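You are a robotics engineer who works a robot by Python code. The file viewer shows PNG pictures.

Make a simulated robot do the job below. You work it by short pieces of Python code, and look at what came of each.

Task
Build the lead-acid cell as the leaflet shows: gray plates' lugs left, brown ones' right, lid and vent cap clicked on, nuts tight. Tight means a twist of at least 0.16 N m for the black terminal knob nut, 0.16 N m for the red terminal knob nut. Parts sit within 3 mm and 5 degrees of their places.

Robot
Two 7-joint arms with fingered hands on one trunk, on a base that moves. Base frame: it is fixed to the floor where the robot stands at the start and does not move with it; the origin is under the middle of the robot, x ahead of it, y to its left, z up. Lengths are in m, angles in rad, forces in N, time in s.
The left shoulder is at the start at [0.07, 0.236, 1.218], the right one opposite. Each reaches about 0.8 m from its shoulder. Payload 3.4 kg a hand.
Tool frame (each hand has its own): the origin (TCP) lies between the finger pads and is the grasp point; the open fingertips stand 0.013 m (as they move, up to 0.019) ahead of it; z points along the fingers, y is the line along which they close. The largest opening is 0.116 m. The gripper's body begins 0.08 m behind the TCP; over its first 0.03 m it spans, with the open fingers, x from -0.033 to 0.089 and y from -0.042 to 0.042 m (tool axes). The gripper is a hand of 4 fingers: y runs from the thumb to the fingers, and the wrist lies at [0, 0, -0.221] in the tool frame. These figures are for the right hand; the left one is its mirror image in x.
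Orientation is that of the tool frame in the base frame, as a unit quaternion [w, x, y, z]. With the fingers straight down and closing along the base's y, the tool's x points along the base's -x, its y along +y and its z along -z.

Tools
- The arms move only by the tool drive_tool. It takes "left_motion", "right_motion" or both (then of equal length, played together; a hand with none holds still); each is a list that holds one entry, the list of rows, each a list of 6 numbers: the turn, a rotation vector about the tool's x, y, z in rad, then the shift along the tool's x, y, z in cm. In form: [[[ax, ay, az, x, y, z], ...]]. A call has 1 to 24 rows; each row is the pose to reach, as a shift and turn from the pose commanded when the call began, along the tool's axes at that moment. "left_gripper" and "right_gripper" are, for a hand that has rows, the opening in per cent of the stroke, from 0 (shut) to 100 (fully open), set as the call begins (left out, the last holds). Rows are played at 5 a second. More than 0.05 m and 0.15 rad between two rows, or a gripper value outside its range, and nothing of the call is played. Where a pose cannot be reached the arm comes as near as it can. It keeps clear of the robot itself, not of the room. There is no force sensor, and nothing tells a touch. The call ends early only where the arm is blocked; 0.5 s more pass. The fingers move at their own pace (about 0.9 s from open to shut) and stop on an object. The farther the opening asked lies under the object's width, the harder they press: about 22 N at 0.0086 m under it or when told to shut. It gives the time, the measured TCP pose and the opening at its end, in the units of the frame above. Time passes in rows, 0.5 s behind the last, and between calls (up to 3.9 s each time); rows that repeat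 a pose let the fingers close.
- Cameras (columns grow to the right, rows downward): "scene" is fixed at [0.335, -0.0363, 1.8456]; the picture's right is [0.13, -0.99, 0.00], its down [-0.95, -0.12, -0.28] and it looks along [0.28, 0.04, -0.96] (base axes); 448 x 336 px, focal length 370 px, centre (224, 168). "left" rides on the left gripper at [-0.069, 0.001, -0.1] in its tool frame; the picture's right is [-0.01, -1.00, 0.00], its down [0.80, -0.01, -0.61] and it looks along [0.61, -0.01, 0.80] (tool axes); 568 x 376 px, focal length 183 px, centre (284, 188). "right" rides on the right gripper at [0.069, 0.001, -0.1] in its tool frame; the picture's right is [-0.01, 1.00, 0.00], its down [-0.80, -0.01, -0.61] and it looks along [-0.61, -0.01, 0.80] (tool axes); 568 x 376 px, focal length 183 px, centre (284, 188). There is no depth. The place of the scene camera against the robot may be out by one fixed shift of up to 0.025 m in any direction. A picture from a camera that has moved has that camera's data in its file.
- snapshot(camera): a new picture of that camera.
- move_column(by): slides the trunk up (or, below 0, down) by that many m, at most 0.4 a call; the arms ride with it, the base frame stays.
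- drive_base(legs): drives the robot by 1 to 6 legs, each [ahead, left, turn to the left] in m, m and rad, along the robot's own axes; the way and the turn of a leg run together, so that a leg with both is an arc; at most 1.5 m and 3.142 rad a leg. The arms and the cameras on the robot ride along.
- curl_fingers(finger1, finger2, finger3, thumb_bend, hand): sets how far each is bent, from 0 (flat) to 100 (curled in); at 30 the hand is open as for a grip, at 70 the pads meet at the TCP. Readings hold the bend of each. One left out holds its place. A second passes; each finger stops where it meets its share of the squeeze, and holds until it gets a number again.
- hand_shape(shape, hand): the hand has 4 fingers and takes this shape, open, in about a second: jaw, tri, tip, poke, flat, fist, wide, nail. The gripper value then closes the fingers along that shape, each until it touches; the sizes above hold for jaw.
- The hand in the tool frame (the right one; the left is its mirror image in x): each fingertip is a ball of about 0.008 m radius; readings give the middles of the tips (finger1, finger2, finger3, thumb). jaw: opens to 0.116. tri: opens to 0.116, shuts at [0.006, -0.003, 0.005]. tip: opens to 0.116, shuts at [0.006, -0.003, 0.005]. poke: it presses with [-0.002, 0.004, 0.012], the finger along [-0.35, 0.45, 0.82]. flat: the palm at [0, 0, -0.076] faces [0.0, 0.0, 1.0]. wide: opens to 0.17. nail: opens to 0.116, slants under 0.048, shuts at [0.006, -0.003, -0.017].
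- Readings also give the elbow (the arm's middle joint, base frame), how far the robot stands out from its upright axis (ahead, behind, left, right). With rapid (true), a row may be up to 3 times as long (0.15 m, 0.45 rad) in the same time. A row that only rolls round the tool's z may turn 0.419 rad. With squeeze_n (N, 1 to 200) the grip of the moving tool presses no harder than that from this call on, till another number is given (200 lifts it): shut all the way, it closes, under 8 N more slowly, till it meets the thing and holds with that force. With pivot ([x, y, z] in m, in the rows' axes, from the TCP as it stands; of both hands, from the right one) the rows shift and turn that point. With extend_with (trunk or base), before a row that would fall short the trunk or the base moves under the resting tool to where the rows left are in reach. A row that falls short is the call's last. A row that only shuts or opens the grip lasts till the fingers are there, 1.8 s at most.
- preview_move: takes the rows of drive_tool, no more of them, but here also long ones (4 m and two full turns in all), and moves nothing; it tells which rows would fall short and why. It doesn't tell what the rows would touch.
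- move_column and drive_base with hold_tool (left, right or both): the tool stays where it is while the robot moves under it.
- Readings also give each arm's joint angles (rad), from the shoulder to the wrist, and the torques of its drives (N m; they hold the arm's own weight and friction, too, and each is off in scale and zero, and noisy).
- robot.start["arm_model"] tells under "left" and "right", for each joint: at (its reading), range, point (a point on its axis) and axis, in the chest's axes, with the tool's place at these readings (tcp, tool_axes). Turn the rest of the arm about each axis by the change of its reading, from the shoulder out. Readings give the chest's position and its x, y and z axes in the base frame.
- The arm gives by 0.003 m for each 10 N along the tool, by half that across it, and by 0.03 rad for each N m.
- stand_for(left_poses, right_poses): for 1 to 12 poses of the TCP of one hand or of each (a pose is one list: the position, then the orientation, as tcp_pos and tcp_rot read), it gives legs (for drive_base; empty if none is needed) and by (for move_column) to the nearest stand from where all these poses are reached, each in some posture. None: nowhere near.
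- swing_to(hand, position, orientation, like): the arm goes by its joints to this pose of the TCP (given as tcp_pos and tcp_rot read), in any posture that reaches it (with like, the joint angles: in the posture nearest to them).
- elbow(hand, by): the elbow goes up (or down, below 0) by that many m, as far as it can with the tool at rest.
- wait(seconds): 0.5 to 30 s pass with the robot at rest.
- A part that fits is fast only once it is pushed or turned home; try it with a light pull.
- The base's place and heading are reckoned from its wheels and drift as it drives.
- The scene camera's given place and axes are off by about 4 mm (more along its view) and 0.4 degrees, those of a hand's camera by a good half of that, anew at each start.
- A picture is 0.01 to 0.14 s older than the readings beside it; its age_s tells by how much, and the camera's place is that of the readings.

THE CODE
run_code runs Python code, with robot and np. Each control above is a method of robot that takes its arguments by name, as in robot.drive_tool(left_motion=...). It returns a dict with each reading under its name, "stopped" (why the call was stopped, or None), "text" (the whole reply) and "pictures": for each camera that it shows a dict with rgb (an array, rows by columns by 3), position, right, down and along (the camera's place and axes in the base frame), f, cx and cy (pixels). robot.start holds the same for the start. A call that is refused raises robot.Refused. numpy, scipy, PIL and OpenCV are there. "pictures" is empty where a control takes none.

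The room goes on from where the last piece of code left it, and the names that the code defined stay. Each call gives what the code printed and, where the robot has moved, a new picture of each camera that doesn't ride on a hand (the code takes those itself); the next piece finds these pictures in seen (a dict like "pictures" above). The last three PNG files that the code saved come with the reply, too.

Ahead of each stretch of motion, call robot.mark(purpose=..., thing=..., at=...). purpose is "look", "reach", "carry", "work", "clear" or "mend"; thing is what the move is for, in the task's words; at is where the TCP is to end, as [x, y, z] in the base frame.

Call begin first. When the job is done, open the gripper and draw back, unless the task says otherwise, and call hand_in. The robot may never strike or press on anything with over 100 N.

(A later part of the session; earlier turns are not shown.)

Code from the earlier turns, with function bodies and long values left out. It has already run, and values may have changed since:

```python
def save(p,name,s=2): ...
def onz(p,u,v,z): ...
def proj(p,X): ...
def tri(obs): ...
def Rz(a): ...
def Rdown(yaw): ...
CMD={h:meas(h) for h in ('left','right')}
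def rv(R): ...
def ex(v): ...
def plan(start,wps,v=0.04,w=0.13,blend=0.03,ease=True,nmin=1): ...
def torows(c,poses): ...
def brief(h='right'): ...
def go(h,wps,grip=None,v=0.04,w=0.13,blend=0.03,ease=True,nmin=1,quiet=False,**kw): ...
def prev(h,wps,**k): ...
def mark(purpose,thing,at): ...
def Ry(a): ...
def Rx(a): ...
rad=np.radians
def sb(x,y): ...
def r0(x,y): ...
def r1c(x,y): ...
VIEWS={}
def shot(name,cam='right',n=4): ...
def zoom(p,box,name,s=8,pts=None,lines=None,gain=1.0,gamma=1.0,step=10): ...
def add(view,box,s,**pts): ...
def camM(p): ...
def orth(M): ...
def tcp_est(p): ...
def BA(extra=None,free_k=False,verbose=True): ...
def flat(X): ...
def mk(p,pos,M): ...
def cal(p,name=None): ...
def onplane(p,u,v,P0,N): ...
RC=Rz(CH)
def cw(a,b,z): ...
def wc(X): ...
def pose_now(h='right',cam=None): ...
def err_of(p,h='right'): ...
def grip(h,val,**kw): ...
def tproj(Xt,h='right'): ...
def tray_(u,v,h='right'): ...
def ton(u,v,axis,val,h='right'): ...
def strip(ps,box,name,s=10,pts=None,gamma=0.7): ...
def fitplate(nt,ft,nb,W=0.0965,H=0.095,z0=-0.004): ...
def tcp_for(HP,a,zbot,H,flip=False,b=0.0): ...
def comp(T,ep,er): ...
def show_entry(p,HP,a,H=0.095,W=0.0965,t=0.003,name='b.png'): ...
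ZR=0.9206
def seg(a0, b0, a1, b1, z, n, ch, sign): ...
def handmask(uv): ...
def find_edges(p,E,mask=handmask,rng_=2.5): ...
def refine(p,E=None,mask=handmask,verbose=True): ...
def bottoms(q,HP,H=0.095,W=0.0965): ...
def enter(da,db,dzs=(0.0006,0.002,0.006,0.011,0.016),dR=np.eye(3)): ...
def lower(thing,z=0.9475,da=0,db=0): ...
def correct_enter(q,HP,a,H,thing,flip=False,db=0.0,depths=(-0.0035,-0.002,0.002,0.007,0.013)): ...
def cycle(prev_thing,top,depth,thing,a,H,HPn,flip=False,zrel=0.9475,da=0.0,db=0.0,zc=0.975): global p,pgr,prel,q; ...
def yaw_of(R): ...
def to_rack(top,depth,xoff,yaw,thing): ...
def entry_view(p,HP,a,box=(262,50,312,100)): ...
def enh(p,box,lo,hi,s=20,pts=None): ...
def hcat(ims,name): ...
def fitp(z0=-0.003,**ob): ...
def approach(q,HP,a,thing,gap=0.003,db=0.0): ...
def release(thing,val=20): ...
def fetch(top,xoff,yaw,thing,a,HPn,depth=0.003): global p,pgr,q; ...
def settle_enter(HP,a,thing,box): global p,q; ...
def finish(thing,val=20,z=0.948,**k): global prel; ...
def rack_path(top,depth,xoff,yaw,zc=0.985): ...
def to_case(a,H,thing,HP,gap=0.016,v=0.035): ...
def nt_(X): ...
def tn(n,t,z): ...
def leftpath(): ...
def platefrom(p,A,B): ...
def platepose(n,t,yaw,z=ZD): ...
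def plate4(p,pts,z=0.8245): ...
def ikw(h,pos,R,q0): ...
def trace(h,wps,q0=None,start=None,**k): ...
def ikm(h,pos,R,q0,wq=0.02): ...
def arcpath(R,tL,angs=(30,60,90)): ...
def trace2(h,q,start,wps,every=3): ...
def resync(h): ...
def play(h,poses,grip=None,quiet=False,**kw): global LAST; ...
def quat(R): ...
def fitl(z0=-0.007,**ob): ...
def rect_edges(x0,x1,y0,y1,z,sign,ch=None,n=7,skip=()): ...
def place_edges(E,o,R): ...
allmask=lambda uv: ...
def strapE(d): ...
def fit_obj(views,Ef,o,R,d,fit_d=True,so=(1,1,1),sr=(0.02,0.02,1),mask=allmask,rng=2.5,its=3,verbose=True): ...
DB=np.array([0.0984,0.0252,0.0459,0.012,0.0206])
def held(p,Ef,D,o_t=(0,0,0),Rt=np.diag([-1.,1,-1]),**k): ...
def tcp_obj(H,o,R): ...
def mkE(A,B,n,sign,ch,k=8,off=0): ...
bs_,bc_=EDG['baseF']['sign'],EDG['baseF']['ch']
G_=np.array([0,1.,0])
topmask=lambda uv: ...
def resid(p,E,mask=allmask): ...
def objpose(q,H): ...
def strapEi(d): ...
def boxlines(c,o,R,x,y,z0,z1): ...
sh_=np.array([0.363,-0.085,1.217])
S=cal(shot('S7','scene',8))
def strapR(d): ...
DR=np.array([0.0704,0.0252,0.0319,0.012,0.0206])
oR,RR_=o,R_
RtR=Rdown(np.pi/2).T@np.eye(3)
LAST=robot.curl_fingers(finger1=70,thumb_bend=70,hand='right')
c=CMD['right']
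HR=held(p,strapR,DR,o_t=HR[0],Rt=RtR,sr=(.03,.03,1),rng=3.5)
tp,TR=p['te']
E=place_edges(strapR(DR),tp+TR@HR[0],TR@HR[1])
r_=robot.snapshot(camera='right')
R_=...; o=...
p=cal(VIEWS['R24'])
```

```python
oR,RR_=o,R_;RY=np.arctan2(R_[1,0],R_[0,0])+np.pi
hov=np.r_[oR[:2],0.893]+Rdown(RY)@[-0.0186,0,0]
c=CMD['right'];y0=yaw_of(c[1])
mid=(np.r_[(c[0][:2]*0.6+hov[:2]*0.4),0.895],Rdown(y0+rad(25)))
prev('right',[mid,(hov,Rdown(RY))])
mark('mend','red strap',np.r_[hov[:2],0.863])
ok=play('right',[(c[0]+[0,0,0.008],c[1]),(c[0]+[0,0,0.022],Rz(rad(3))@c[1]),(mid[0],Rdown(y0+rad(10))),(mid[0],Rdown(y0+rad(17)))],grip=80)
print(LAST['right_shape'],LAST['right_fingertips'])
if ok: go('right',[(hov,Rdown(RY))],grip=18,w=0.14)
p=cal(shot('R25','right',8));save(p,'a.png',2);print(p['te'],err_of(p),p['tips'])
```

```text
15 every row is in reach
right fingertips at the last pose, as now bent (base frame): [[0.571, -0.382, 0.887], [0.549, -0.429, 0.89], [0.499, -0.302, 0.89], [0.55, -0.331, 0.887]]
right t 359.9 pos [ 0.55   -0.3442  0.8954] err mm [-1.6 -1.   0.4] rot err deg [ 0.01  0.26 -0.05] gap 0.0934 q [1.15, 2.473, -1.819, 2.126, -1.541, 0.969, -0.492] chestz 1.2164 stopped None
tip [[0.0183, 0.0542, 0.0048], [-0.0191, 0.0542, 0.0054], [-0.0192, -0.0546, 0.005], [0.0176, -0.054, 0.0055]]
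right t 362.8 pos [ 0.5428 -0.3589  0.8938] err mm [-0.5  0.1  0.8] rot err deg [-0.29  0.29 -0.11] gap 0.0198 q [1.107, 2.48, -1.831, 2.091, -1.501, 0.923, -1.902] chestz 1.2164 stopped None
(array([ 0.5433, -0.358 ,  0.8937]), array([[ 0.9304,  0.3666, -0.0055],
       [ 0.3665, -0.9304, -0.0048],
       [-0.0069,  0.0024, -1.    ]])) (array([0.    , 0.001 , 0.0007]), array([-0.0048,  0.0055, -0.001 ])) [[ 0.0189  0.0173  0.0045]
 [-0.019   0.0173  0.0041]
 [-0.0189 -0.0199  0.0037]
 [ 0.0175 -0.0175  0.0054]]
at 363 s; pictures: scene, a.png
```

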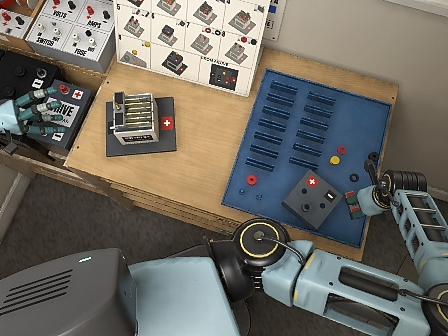

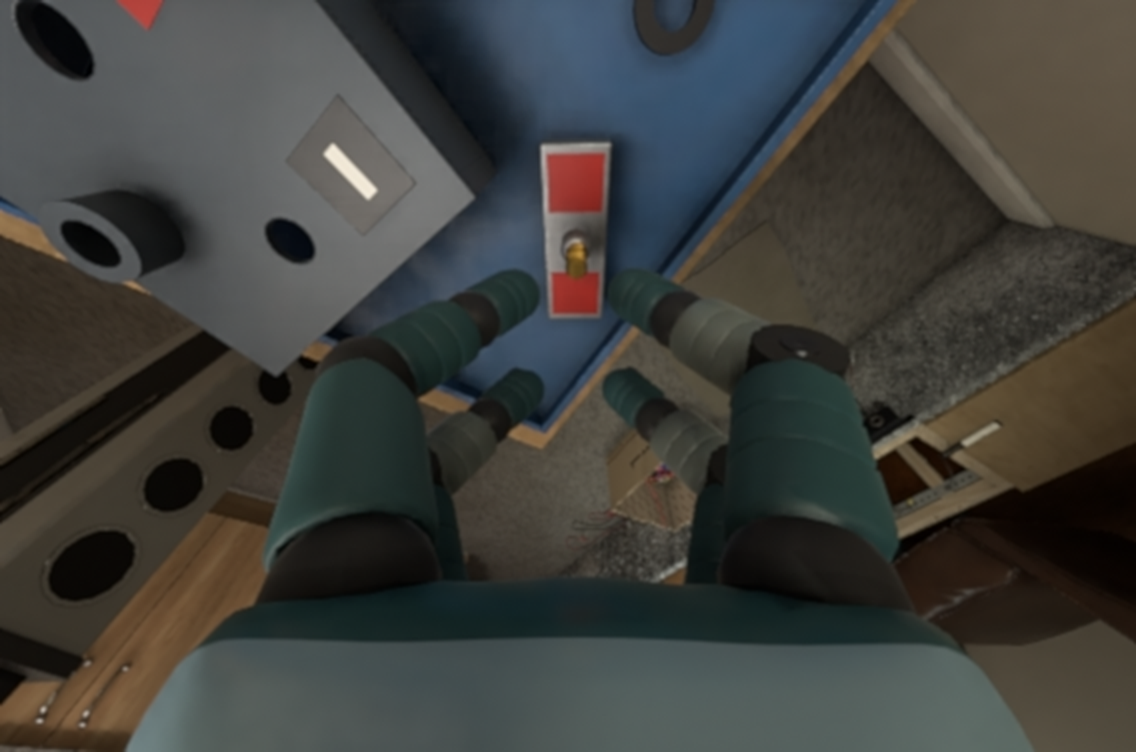

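```python
o,R_,_=fit_obj([p],strapR,oR,RR_,DR,fit_d=False,so=(1,1,0.001),sr=(1e-4,1e-4,1),rng=3.5)
oR,RR_=o,R_;RY=np.arctan2(R_[1,0],R_[0,0])+np.pi
ep,er=err_of(p)
Tg=comp((np.r_[oR[:2],0.863]+Rdown(RY)@[-0.0184,0,0],Rdown(RY)),ep,er*0.7)
go('right',[Tg],v=0.01)
p=cal(shot('R26','right',8));save(p,'a.png',2);print(p['te'],err_of(p),p['tips'])
RtR=Rdown(np.pi).T
HR=held(p,strapR,DR,o_t=(0.0184,0,0.0225),Rt=RtR,sr=(.005,.005,1),rng=3.5,mask=lambda uv:uv[...,1]<133)
print('stud top',ton(288,160,2,-0.0065))
zoom(p,(255,70,320,200),'b.png',7,gamma=0.7,pts=tproj([HR[0]+[0,0,-0.029],HR[0]+[0,0,-0.0]]))
```

```text
n 81 o [ 0.5604 -0.352   0.8392] rot [0.   0.   0.11] dims [70.4 25.2 31.9 12.  20.6] rms 0.28
right t 364.4 pos [ 0.5413 -0.3609  0.8625] err mm [-2.  -1.1  0.2] rot err deg [-0.21  0.33 -0.15] gap 0.0198 q [1.119, 2.41, -1.927, 2.046, -1.543, 0.834, -1.88] chestz 1.2164 stopped None
(array([ 0.5417, -0.3594,  0.8628]), array([[ 0.9303,  0.3667, -0.0005],
       [ 0.3667, -0.9303, -0.0003],
       [-0.0005,  0.0001, -1.    ]])) (array([-0.0016,  0.0004,  0.0005]), array([-0.0037,  0.0043, -0.0036])) [[ 0.0189  0.0173  0.0045]
 [-0.019   0.0173  0.0041]
 [-0.0189 -0.0199  0.0037]
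 [ 0.0175 -0.0175  0.0054]]
held at mm [19.52 -0.31 23.1 ] rot [ 0.01 -0.02  0.36]
stud top [ 0.0159  0.0002 -0.0065]
at 364 s; pictures: scene, a.png, b.png
```

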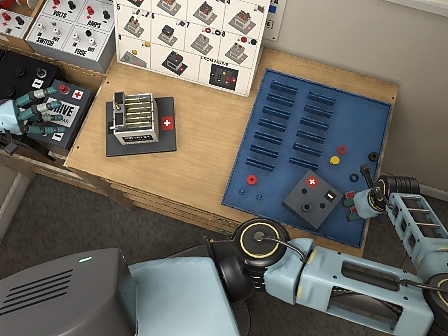

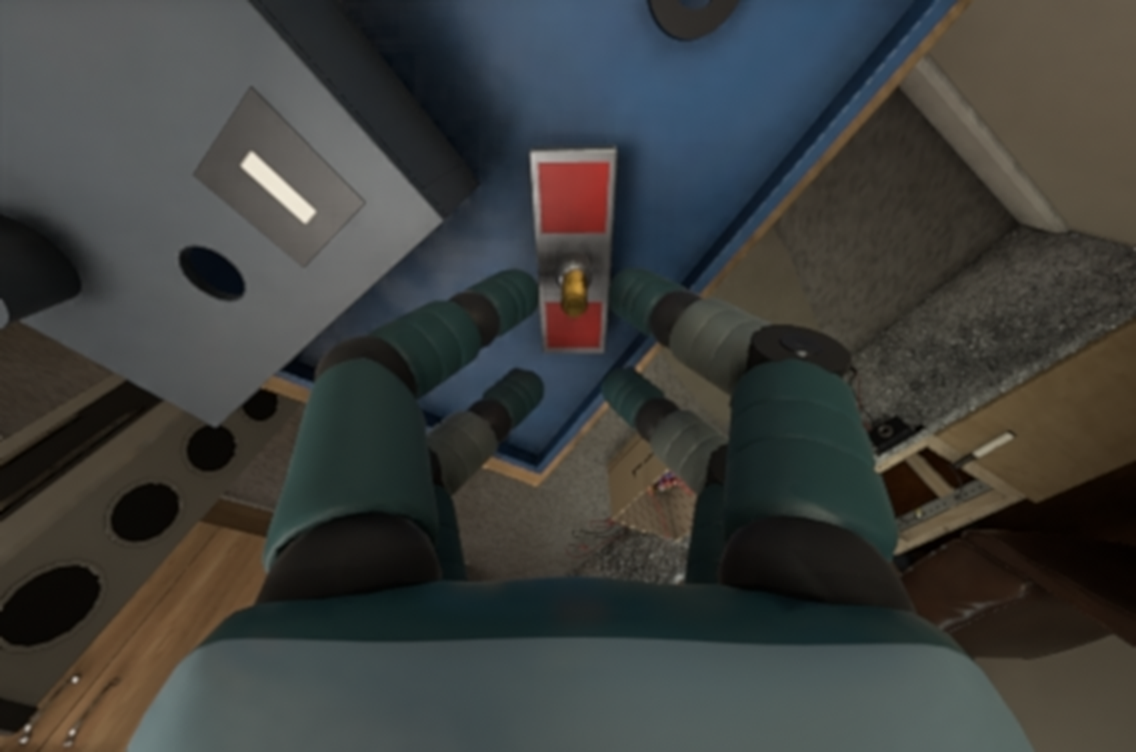

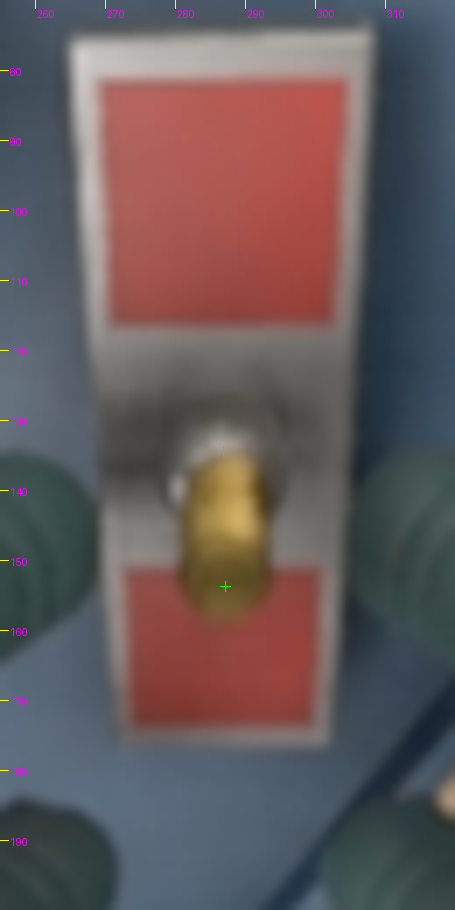

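```python
c=CMD['right'];Tg=(c[0]+c[1]@[0.0008,0,0],c[1])
mark('work','grip red strap',Tg[0])
play('right',[Tg,Tg,Tg],grip=0)
p=cal(shot('R27','right',8));print(p['tips'])
m1=lambda uv:uv[...,1]<131
HR=held(p,strapR,DR,o_t=HR[0],Rt=RtR,sr=(.02,.02,1),rng=3.5,mask=m1)
zoom(p,(245,60,330,200),'a.png',6,gamma=0.7)
```

```text
right t 366.2 pos [ 0.5433 -0.3596  0.8617] err mm [-0.7 -0.1 -0.6] rot err deg [-0.21  0.33 -0.15] gap 0.0033 q [1.119, 2.407, -1.925, 2.046, -1.546, 0.834, -1.874] chestz 1.2164 stopped None
[[ 0.019   0.0091  0.0045]
 [-0.0194  0.0041  0.0036]
 [-0.0191 -0.0062  0.0039]
 [ 0.0183 -0.008   0.0031]]
held at mm [19.52 -0.31 23.1 ] rot [ 0.  0. -0.]
at 366 s; pictures: scene, a.png
```

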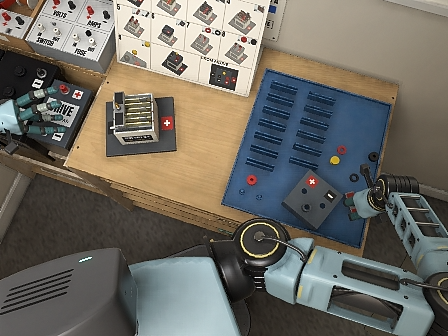

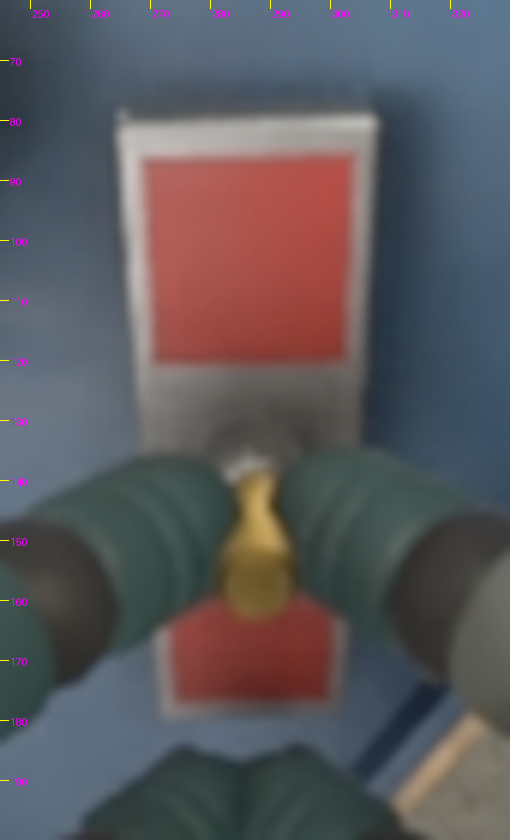

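```python
m2=lambda uv:(uv[...,1]<132)|((uv[...,1]>164)&(uv[...,1]<182))
H0=held(p,strapR,DR,o_t=(0.0172,0,0.022),Rt=RtR,sr=(.005,.02,1),rng=3.5,mask=m2)
c=CMD['right']
mark('carry','red strap',cw(0,-0.03,0.977))
go('right',[(c[0]+[0.002,-0.002,0.04],c[1])],v=0.012)
p=cal(shot('R28','right',8));print(p['tips'])
HR=held(p,strapR,DR,o_t=H0[0],Rt=RtR,sr=(.02,.02,1),rng=4,mask=m2)
hcat([enh(VIEWS['R27'],(245,60,330,200),10,200,6),enh(p,(245,60,330,200),10,200,6)],'a.png')
```

```text
held at mm [17.18 -0.49 22.04] rot [0.01 0.45 0.5 ]
right t 368.2 pos [ 0.546  -0.3616  0.9021] err mm [-0.  -0.1 -0.2] rot err deg [-0.21  0.33 -0.15] gap 0.0028 q [1.107, 2.494, -1.806, 2.089, -1.478, 0.941, -1.92] chestz 1.2162 stopped None
[[ 0.019   0.0091  0.0045]
 [-0.0191  0.0033  0.0038]
 [-0.0185 -0.0077  0.005 ]
 [ 0.0183 -0.008   0.0031]]
held at mm [16.83 -0.63 22.83] rot [ 0.05 -0.08  0.5 ]
at 368 s; pictures: scene, a.png
```

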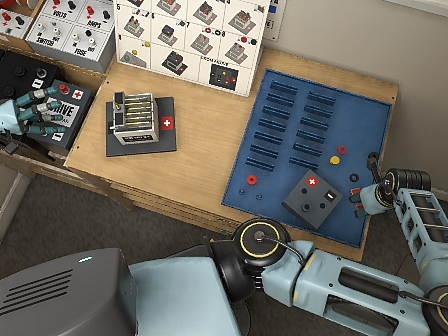

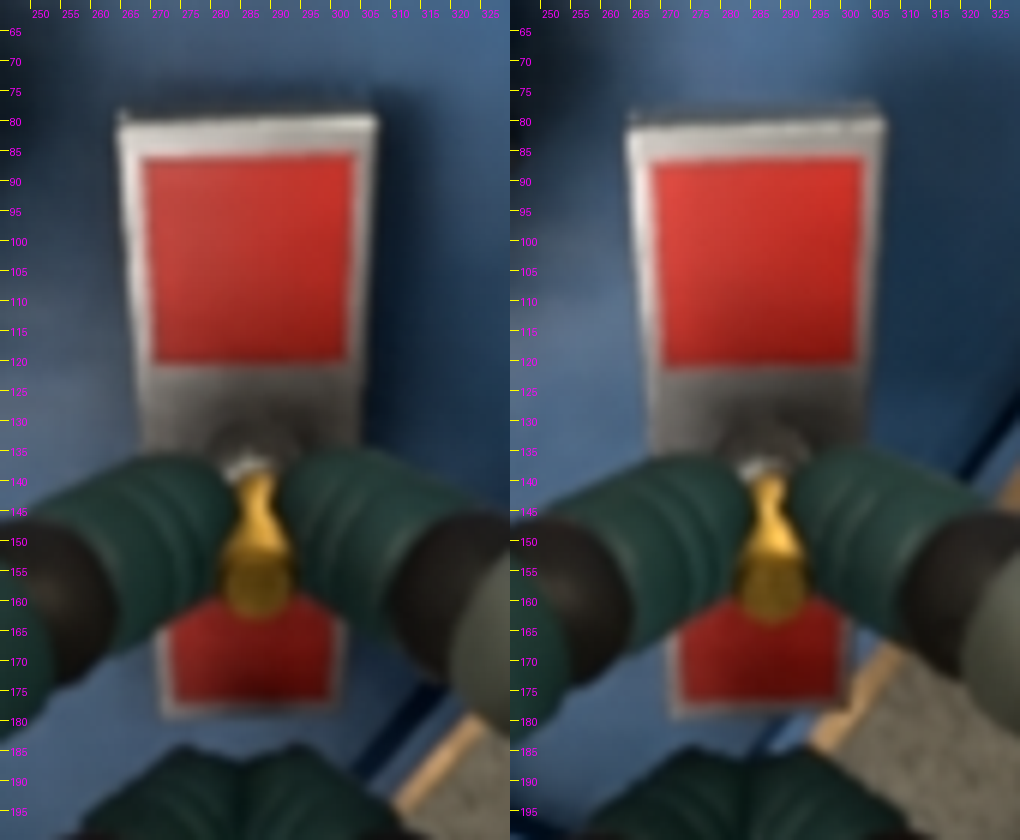

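```python
LAST=robot.wait(seconds=1.0)
p=cal(shot('R29','right',8));print(p['tips'],LAST['time_s'])
HR=held(p,strapR,DR,o_t=HR[0],Rt=RtR,sr=(.02,.02,1),rng=4,mask=m2)
hcat([enh(VIEWS['R28'],(260,110,315,185),10,200,10),enh(p,(260,110,315,185),10,200,10)],'a.png')
```

```text
[[ 0.019   0.0091  0.0045]
 [-0.0191  0.0033  0.0038]
 [-0.0185 -0.0077  0.005 ]
 [ 0.0183 -0.008   0.0031]] 369.2
held at mm [16.8  -0.61 22.77] rot [ 0.22 -0.06  0.57]
at 369 s; pictures: scene, a.png
```

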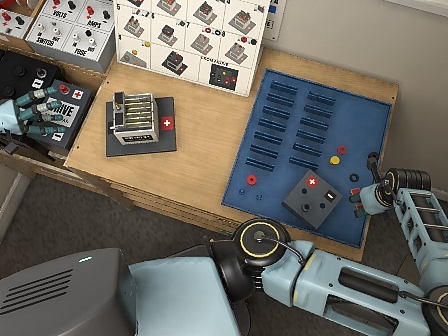

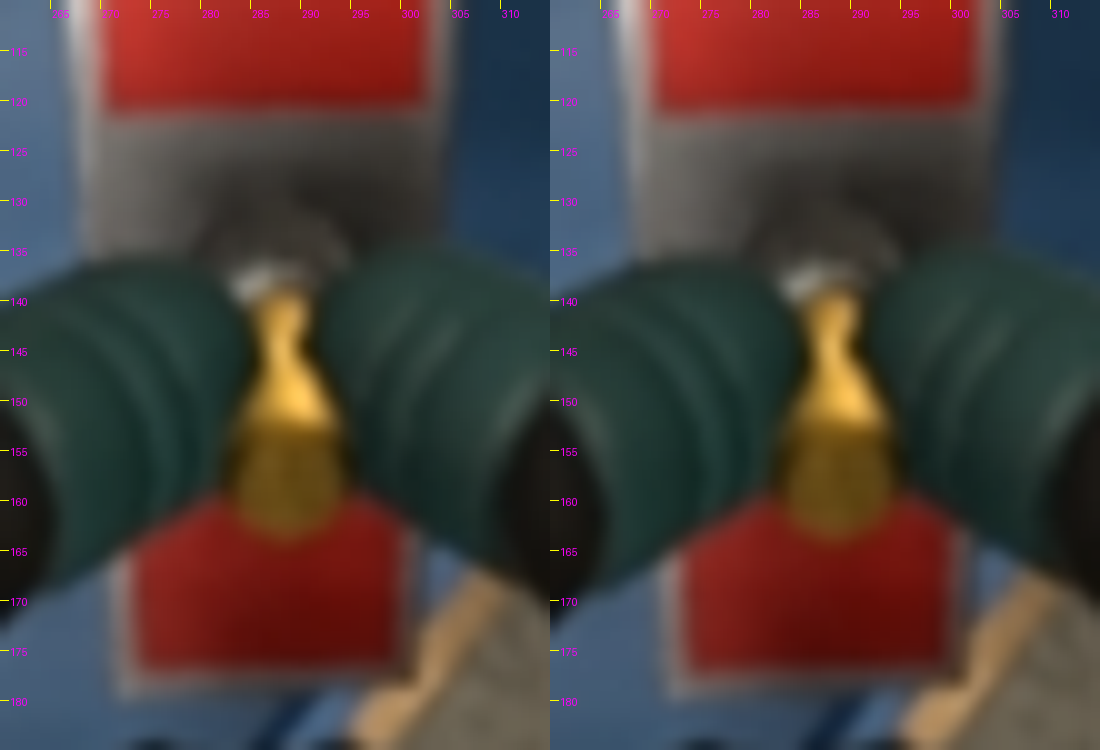

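```python
HR=held(p,strapR,DR,o_t=HR[0],Rt=RtR,sr=(.02,.02,1),rng=4,mask=m2)
print(np.degrees(yaw_of(CMD['right'][1])))
Th=tcp_obj(HR,cw(0.0,-0.062,0.985),RC);print(np.degrees(yaw_of(Th[1])))
wps=[(np.array([0.60,-0.355,0.94]),Rdown(rad(200))),(np.array([0.69,-0.15,0.985]),Rdown(rad(197))),(np.array([0.705,0.10,1.01]),Rdown(rad(194))),Th]
prev('right',wps,v=0.03)
print(len(plan(CMD['right'],wps,v=0.03,blend=0.05)),min(np.linalg.norm(x[0]+[0,0,.221]-sh_) for x in plan(CMD['right'],wps,blend=0.05)))
```

```text
held at mm [16.78 -0.6  22.78] rot [ 0.27 -0.03  0.61]
201.7146104909502
192.83976372374164
24 every row is in reach
right fingertips at the last pose, as now bent (base frame): [[0.724, 0.2, 1.003], [0.686, 0.198, 1.003], [0.684, 0.207, 1.003], [0.72, 0.216, 1.004]]
24 0.32659761268824916
at 369 s; pictures: scene
```

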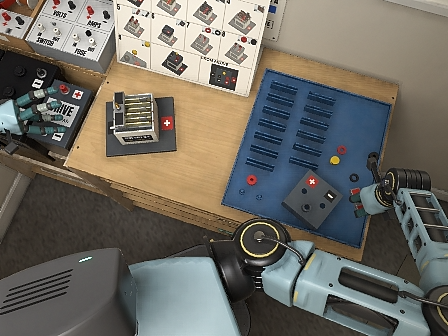

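```python
mark('carry','red strap',cw(-0.017,-0.03,0.977))
go('right',wps,v=0.03,blend=0.05)
p=cal(shot('R30','right',8));save(p,'a.png',2)
HR=held(p,strapR,DR,o_t=HR[0],Rt=RtR,sr=(.02,.02,1),rng=4,mask=m2);print(err_of(p))
EB={'baseB':mkE((.084,-.09,.8325),(.084,.09,.8325),(1,0,0),bs_,bc_,14,0.0009),
    'baseR':mkE((.078,-.0995,.8325),(-0.03,-.0995,.8325),(0,-1,0),bs_,bc_,10,0.0007),
    'baseL':mkE((.078,.0995,.8325),(0.05,.0995,.8325),(0,1,0),bs_,bc_,4,0.0007),
    'rimBi':mkE((.051,-.04,ZR),(.051,.01,ZR),(-1,0,0),-1,G_,10),
    'rimBo':mkE((.055,-.045,ZR),(.055,.045,ZR),(1,0,0),-1,np.array([0,0,1.]),10)}
print(resid(p,EB));q=refine(p,EB,topmask);print(resid(q,EB),err_of(q))
pts=[cw(a,b,.948) for a in(-.028,0,.028) for b in (-.03+.0083,-.03-.0083)]+[cw(a,b,ZR) for a in(-.055,.055) for b in(-.053,.053)]+[cw(0.0003,.0296,.983)]
zoom(q,(150,50,330,200),'b.png',6,pts=proj(q,pts),gamma=0.8)
```

```text
right t 375.2 pos [0.704  0.2053 1.0061] err mm [ 0.7  0.7 -1.7] rot err deg [-0.17 -0.13 -0.1 ] gap 0.0012 q [1.337, 0.604, -1.225, 1.6, -1.766, 1.789, -0.347] chestz 1.2157 stopped None
held at mm [18.86  0.53 12.34] rot [-0.23  0.86  2.45]
(array([ 0.001 ,  0.001 , -0.0014]), array([-0.0021, -0.0012, -0.0014]))
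{'baseB': (1.31, -1.4), 'baseR': (-0.82, -0.4), 'baseL': (1.75, -1.3), 'rimBi': (-1.03, 0.6), 'rimBo': (1.58, 0.0)}
refine n 40 dx mm [-0.37 -1.22 -1.27] deg [-0.08  0.01  0.13] rms px 0.4
{'baseB': (-0.08, -0.9), 'baseR': (0.0, -0.4), 'baseL': (0.3, -1.7), 'rimBi': (0.19, 0.2), 'rimBo': (0.19, 0.3)} (array([ 0.0006, -0.0003, -0.0027]), array([-0.0034, -0.0011,  0.0009]))
at 375 s; pictures: scene, a.png, b.png
```

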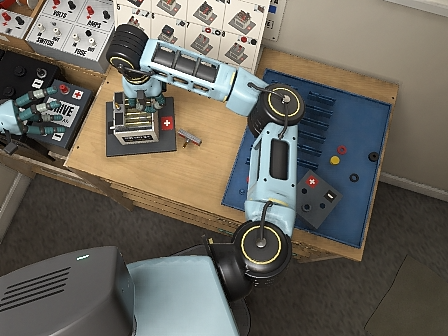

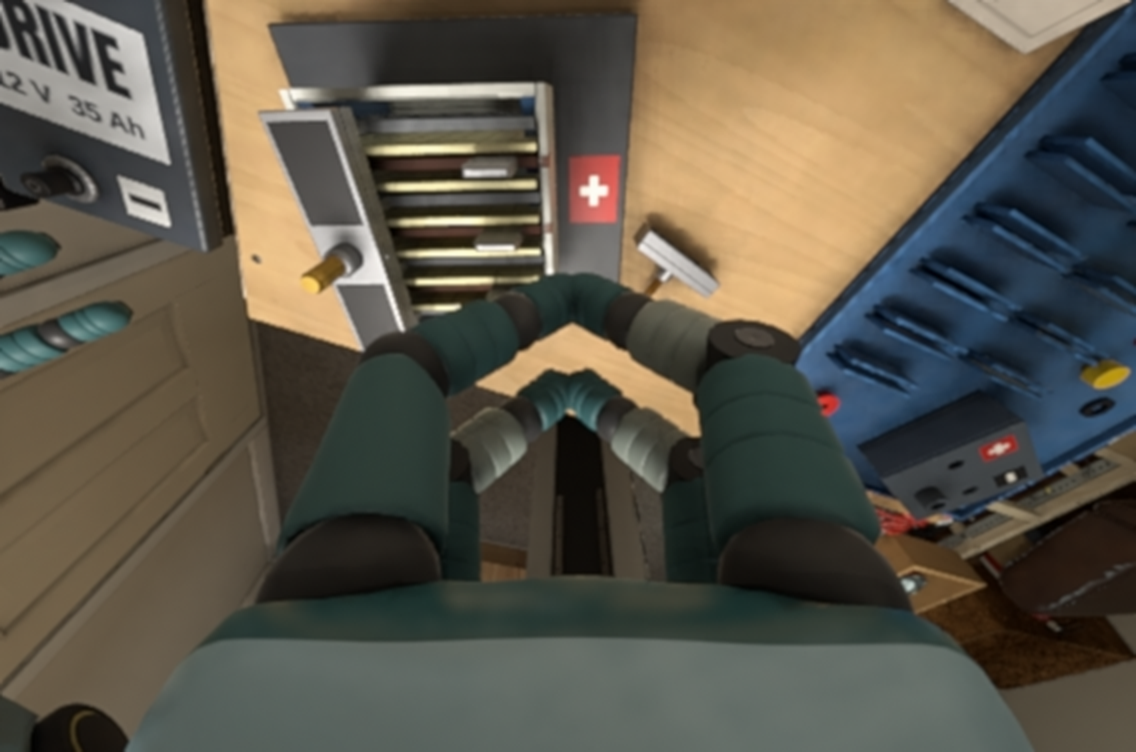

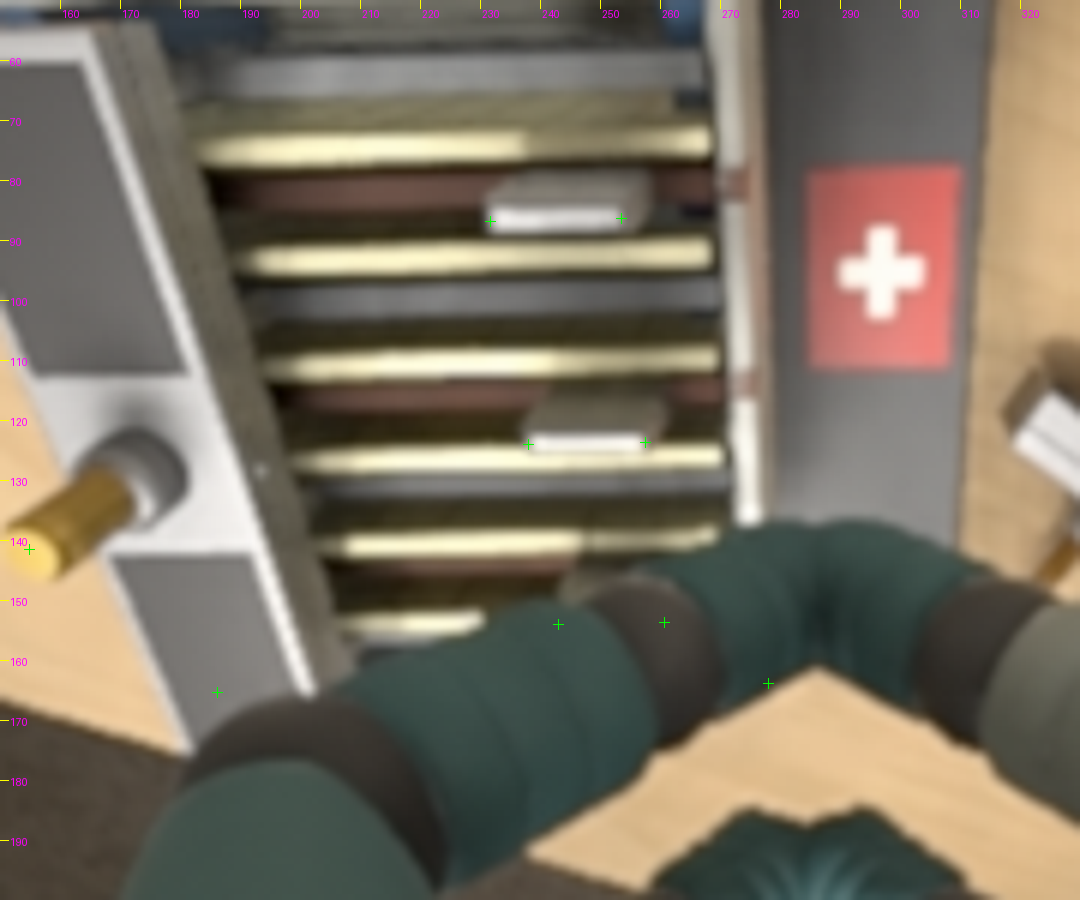

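```python
S=cal(shot('S8','scene',12));zoom(S,(160,110,220,165),'a.png',16,step=5)
zoom(q,(300,95,375,165),'b.png',13,step=5)
o,R_,_=fit_obj([q],strapEi,cw(0,.03,.9545),RC,DB,fit_d=False,sr=(.003,.01,1));print(wc(o))
```

```text
n 47 o [0.6982 0.2971 0.9556] rot [-0.07  3.62  2.5 ] dims [98.4 25.2 45.9 12.  20.6] rms 0.45
[-0.0001  0.0289  0.9556]
at 375 s; pictures: a.png, b.png
```

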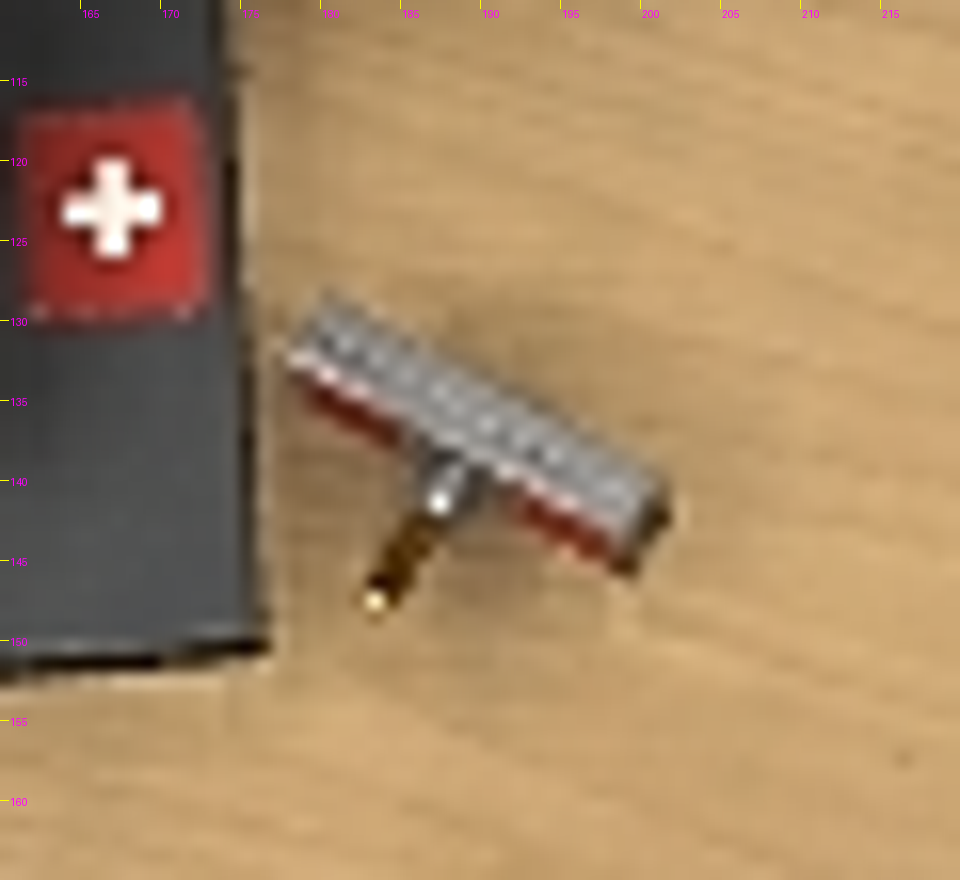

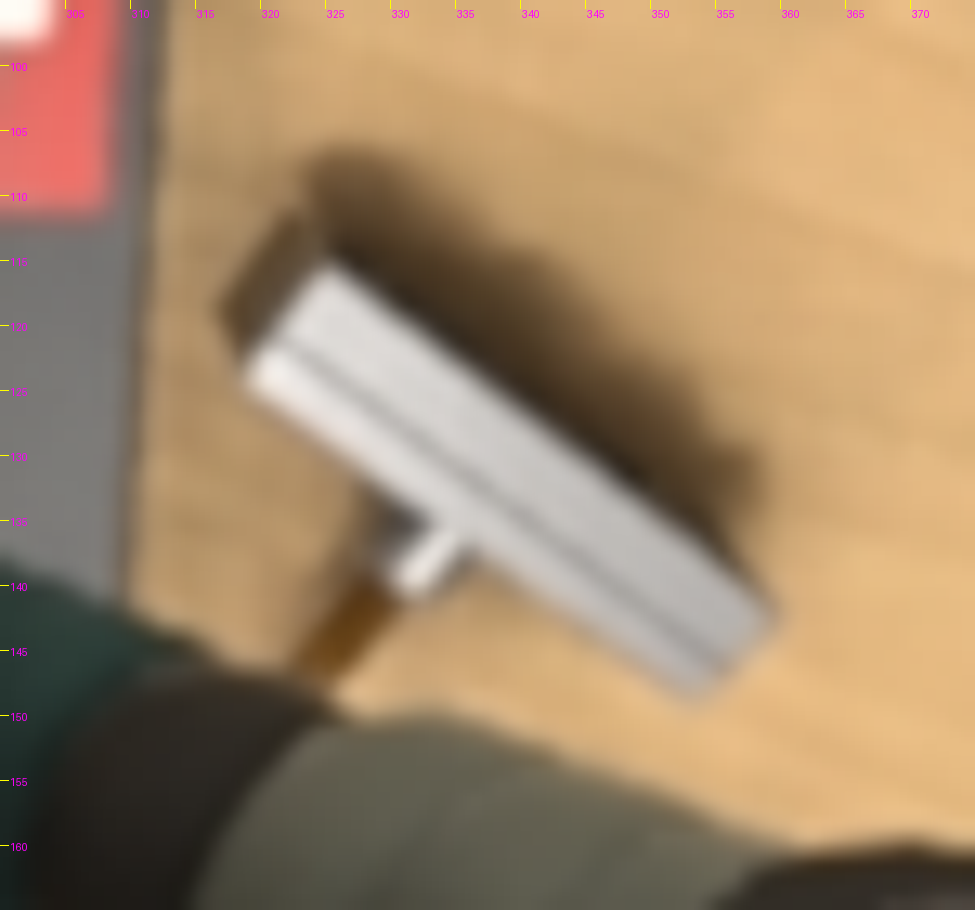

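```python
c4=[tri([(q,*a),(S,*b)]) for a,b in [((318.7,124.3),(177.7,132.2)),((325,115),(180.3,128)),((359.9,142.6),(201.3,140)),((353.6,149.3),(198.7,144))]]
for x in c4: print(np.round(wc(x[0])*1e3,1),x[1])
C4=np.array([onz(q,u,v,0.8445) for u,v in [(318.7,124.3),(325,115),(359.9,142.6),(353.6,149.3)]]);print(np.round([wc(x) for x in C4],4),np.linalg.norm(C4[0]-C4[3]),np.linalg.norm(C4[0]-C4[1]))
print('stud tip',wc(onz(S,183.2,147.9,0.832)))
L=cal(shot('L15','left',8));hcat([enh(VIEWS['L14'],(245,25,335,150),10,230,6),enh(L,(245,25,335,150),10,230,6)],'a.png')
E=place_edges(strapE(DB),cw(0.0003,.0296,.9539),Rz(rad(.24))@RC);zoom(q,(120,40,220,185),'b.png',7,pts=np.vstack([proj(q,e['P']) for e in E.values()]))
```

```text
[ -35.3 -108.5  846.2] [array([-0.3,  0.1]), array([ 0.1, -0.1])]
[ -22.9 -116.3  845.5] [array([-0.1,  0. ]), array([ 0., -0.])]
[ -64.4 -173.6  844.3] [array([-0.2,  0.1]), array([ 0.1, -0.1])]
[ -75.5 -165.8  844.2] [array([-0.6,  0.2]), array([ 0.3, -0.2])]
[[-0.0357 -0.1092  0.8445]
 [-0.0232 -0.1166  0.8445]
 [-0.0642 -0.1738  0.8445]
 [-0.075  -0.1666  0.8445]] 0.06954770941127619 0.014554647376376588
stud tip [-0.0792 -0.1196  0.832 ]
at 375 s; pictures: a.png, b.png
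```

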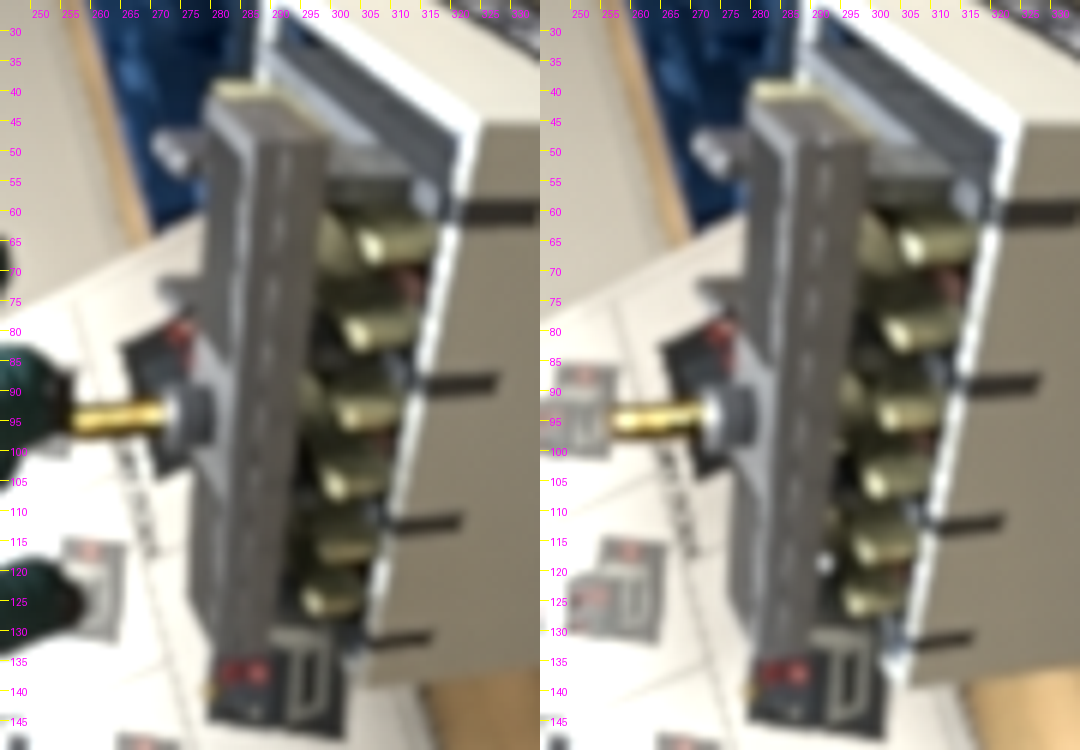

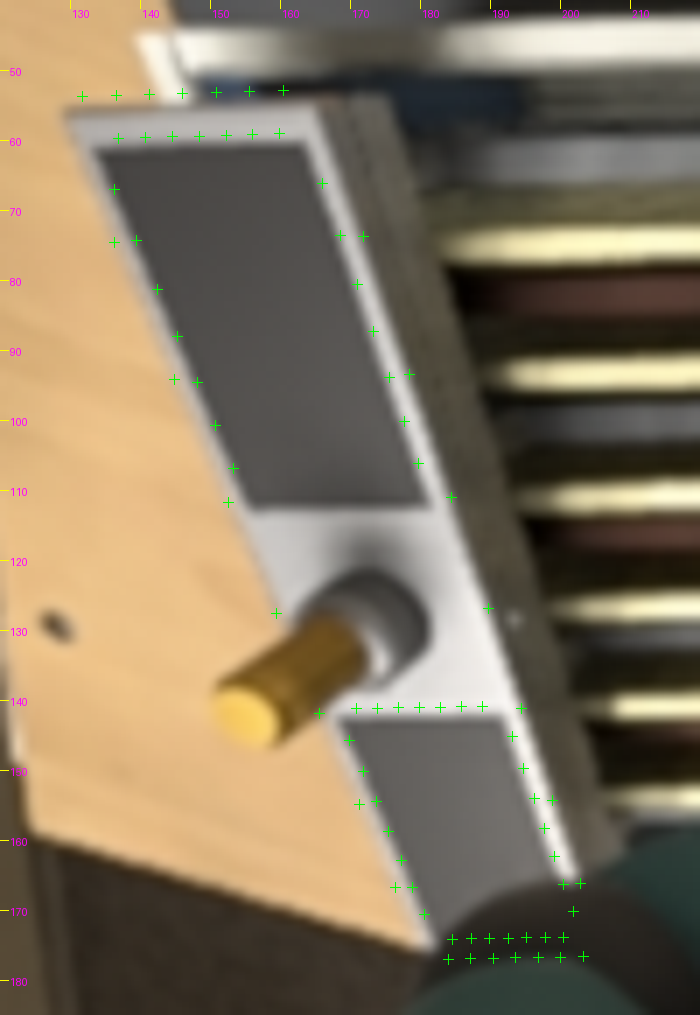

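```python
def sframe(C4):
    t=C4[0]+C4[1]-C4[2]-C4[3];t[2]=0;t/=np.linalg.norm(t);s=np.array([-t[1],t[0],0])
    ctr=C4.mean(0);return np.r_[(ctr-s*0.00685)[:2],0.82],s,t
PV,sv,tv=sframe(C4);SY=np.arctan2(tv[1],tv[0]);print(wc(PV),RC.T@sv,np.degrees(SY))
hov=PV+sv*(-0.011)+[0,0,0.075]
c=CMD['right']
wps=[(cw(-0.03,-0.125,0.995),Rdown(rad(140))),(cw(-0.035,-0.15,0.94),Rdown(SY+rad(12))),(hov,Rdown(SY))]
prev('right',wps,w=0.14)
mark('mend','red strap',hov)
LAST=robot.hand_shape(shape='jaw',hand='right')
go('right',wps,w=0.14,grip=52)
p=cal(shot('R31','right',8));save(p,'a.png',2);print(p['te'],err_of(p),p['tips'])
zoom(p,(255,70,345,200),'b.png',7,pts=proj(p,C4))
```

```text
[-0.0439 -0.1455  0.82  ] [-0.8186  0.5743  0.    ] 68.39947333237073
18 every row is in reach
right fingertips at the last pose, as now bent (base frame): [[0.697, 0.097, 0.892], [0.711, 0.132, 0.89], [0.72, 0.128, 0.89], [0.703, 0.095, 0.892]]
right t 380.2 pos [0.7061 0.1118 0.8946] err mm [-0.4 -1.5 -0.4] rot err deg [-0.16  0.03 -0.16] gap 0.0602 q [0.979, 0.894, -1.148, 1.803, -1.932, 1.595, 1.712] chestz 1.2157 stopped None
(array([0.7059, 0.112 , 0.8944]), array([[-0.3707, -0.9288, -0.0011],
       [-0.9288,  0.3707, -0.0013],
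       [ 0.0016,  0.0005, -1.    ]])) (array([-0.0005, -0.0013, -0.0006]), array([-0.0013,  0.0011, -0.0027])) [[ 0.0189  0.0375  0.0049]
 [-0.0187  0.0383  0.0048]
 [-0.0187 -0.0384  0.0051]
 [ 0.0187 -0.0379  0.0047]]
at 380 s; pictures: scene, a.png, b.png
```

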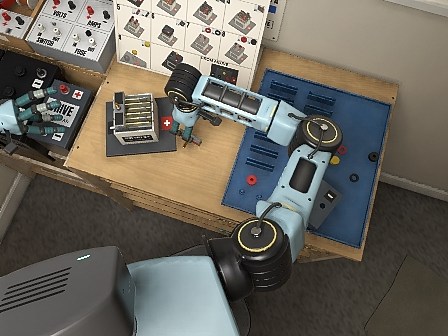

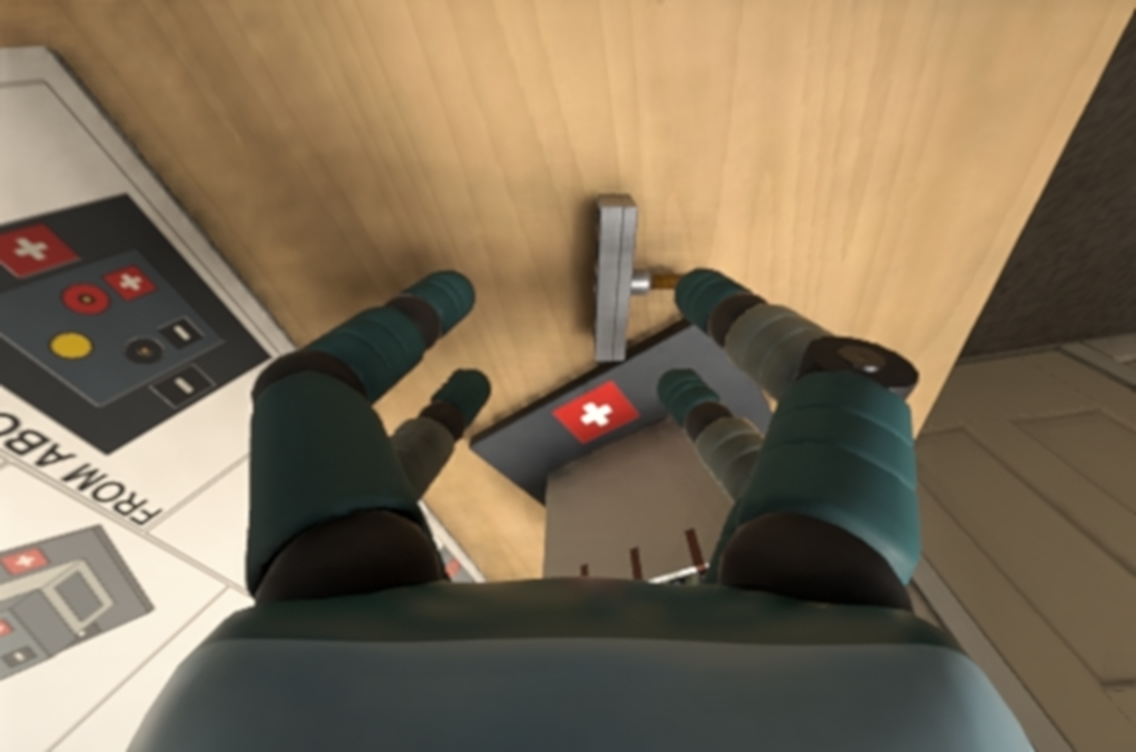

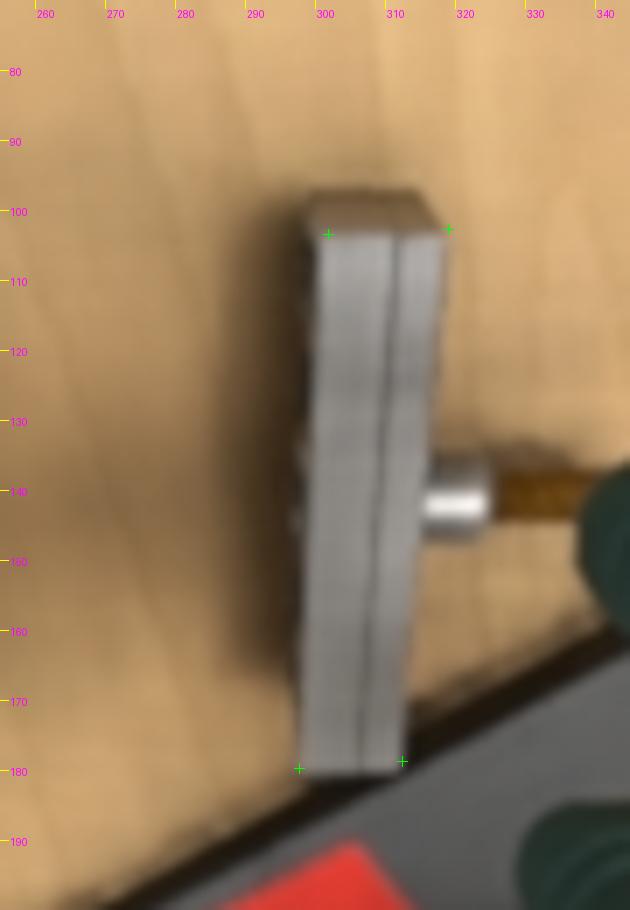

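```python
for z in (0.8435,0.845,0.8465):
    C4=np.array([onz(p,u,v,z) for u,v in [(312.6,180.4),(297.7,180.4),(300.3,103.3),(318.5,103.3)]]);print(z,np.linalg.norm(C4[0]-C4[3]),np.linalg.norm(C4[0]-C4[1]))
C4=np.array([onz(p,u,v,0.8452) for u,v in [(312.6,180.4),(297.7,180.4),(300.3,103.3),(318.5,103.3)]])
PV,sv,tv=sframe(C4);SY=np.arctan2(tv[1],tv[0]);print(wc(PV),np.degrees(SY))
ep,er=err_of(p);Rs=Rdown(SY)
def ballpose(s,z): return comp((PV+sv*(s*1e-3-0.038)+[0,0,z*1e-3+0.005],Rs),ep,er*0.7)
mark('mend','red strap',ballpose(-5,29)[0])
ok=go('right',[ballpose(27,40),ballpose(26,20.5)],v=0.014,blend=0.005)
p=cal(shot('R32','right',6));print((p['te'][0]-PV)@sv+0.038,p['te'][0][2]-0.005-0.82);save(p,'a.png',1.5)
```

```text
0.8435 0.07167051489244369 0.014883700816794533
0.845 0.07095738426737949 0.014735606124260519
0.8465 0.07024425364231521 0.014587511431726503
[-0.0432 -0.1453  0.82  ] 69.17596291225315
right t 381.9 pos [0.7103 0.114  0.8451] err mm [ 1.7 -0.7 -1. ] rot err deg [-0.27  0.17 -0.38] gap 0.0602 q [0.918, 0.85, -1.192, 1.707, -2.0, 1.497, 1.667] chestz 1.2157 stopped None
0.024913900134498887 0.02001684527333425
at 382 s; pictures: scene, a.png
```

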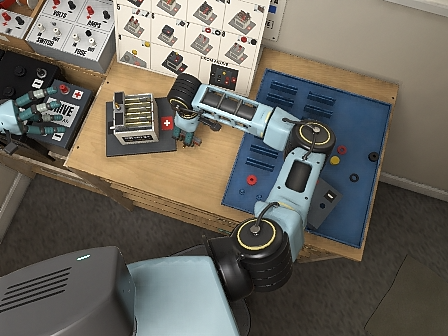

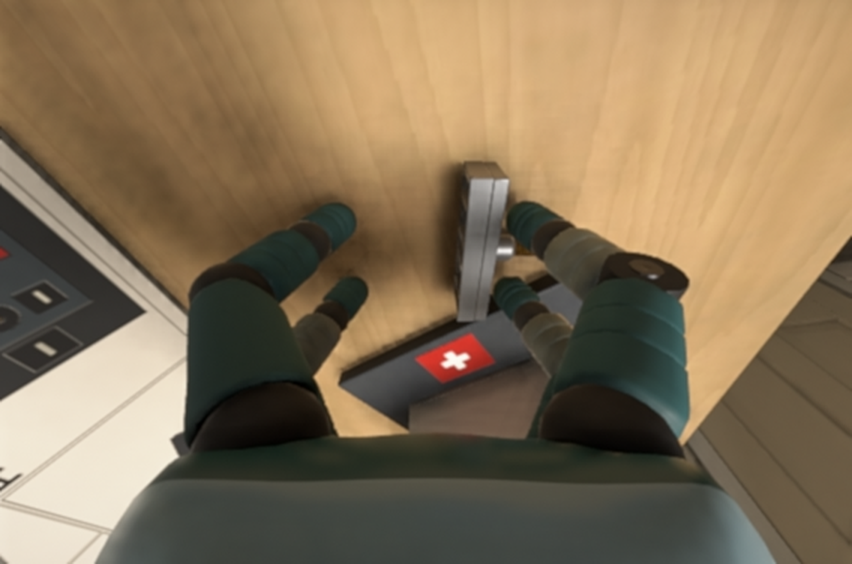

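```python
pts=[(23.5,21.8)]+[(31*np.cos(rad(a))+1,31*np.sin(rad(a))+0.5) for a in (53,64,76,88,98,104)]
print(np.round(pts,1))
play('right',[ballpose(*x) for x in pts])
p=cal(shot('R33','right',8));save(p,'a.png',2)
```

```text
[[23.5 21.8]
 [19.7 25.3]
 [14.6 28.4]
 [ 8.5 30.6]
 [ 2.1 31.5]
 [-3.3 31.2]
 [-6.5 30.6]]
right t 383.7 pos [0.739  0.1029 0.8564] err mm [ 0.  -0.3  0.2] rot err deg [-0.25  0.32 -0.38] gap 0.0601 q [0.951, 0.86, -1.168, 1.625, -1.962, 1.508, 1.569] chestz 1.2157 stopped None
at 384 s; pictures: scene, a.png
```

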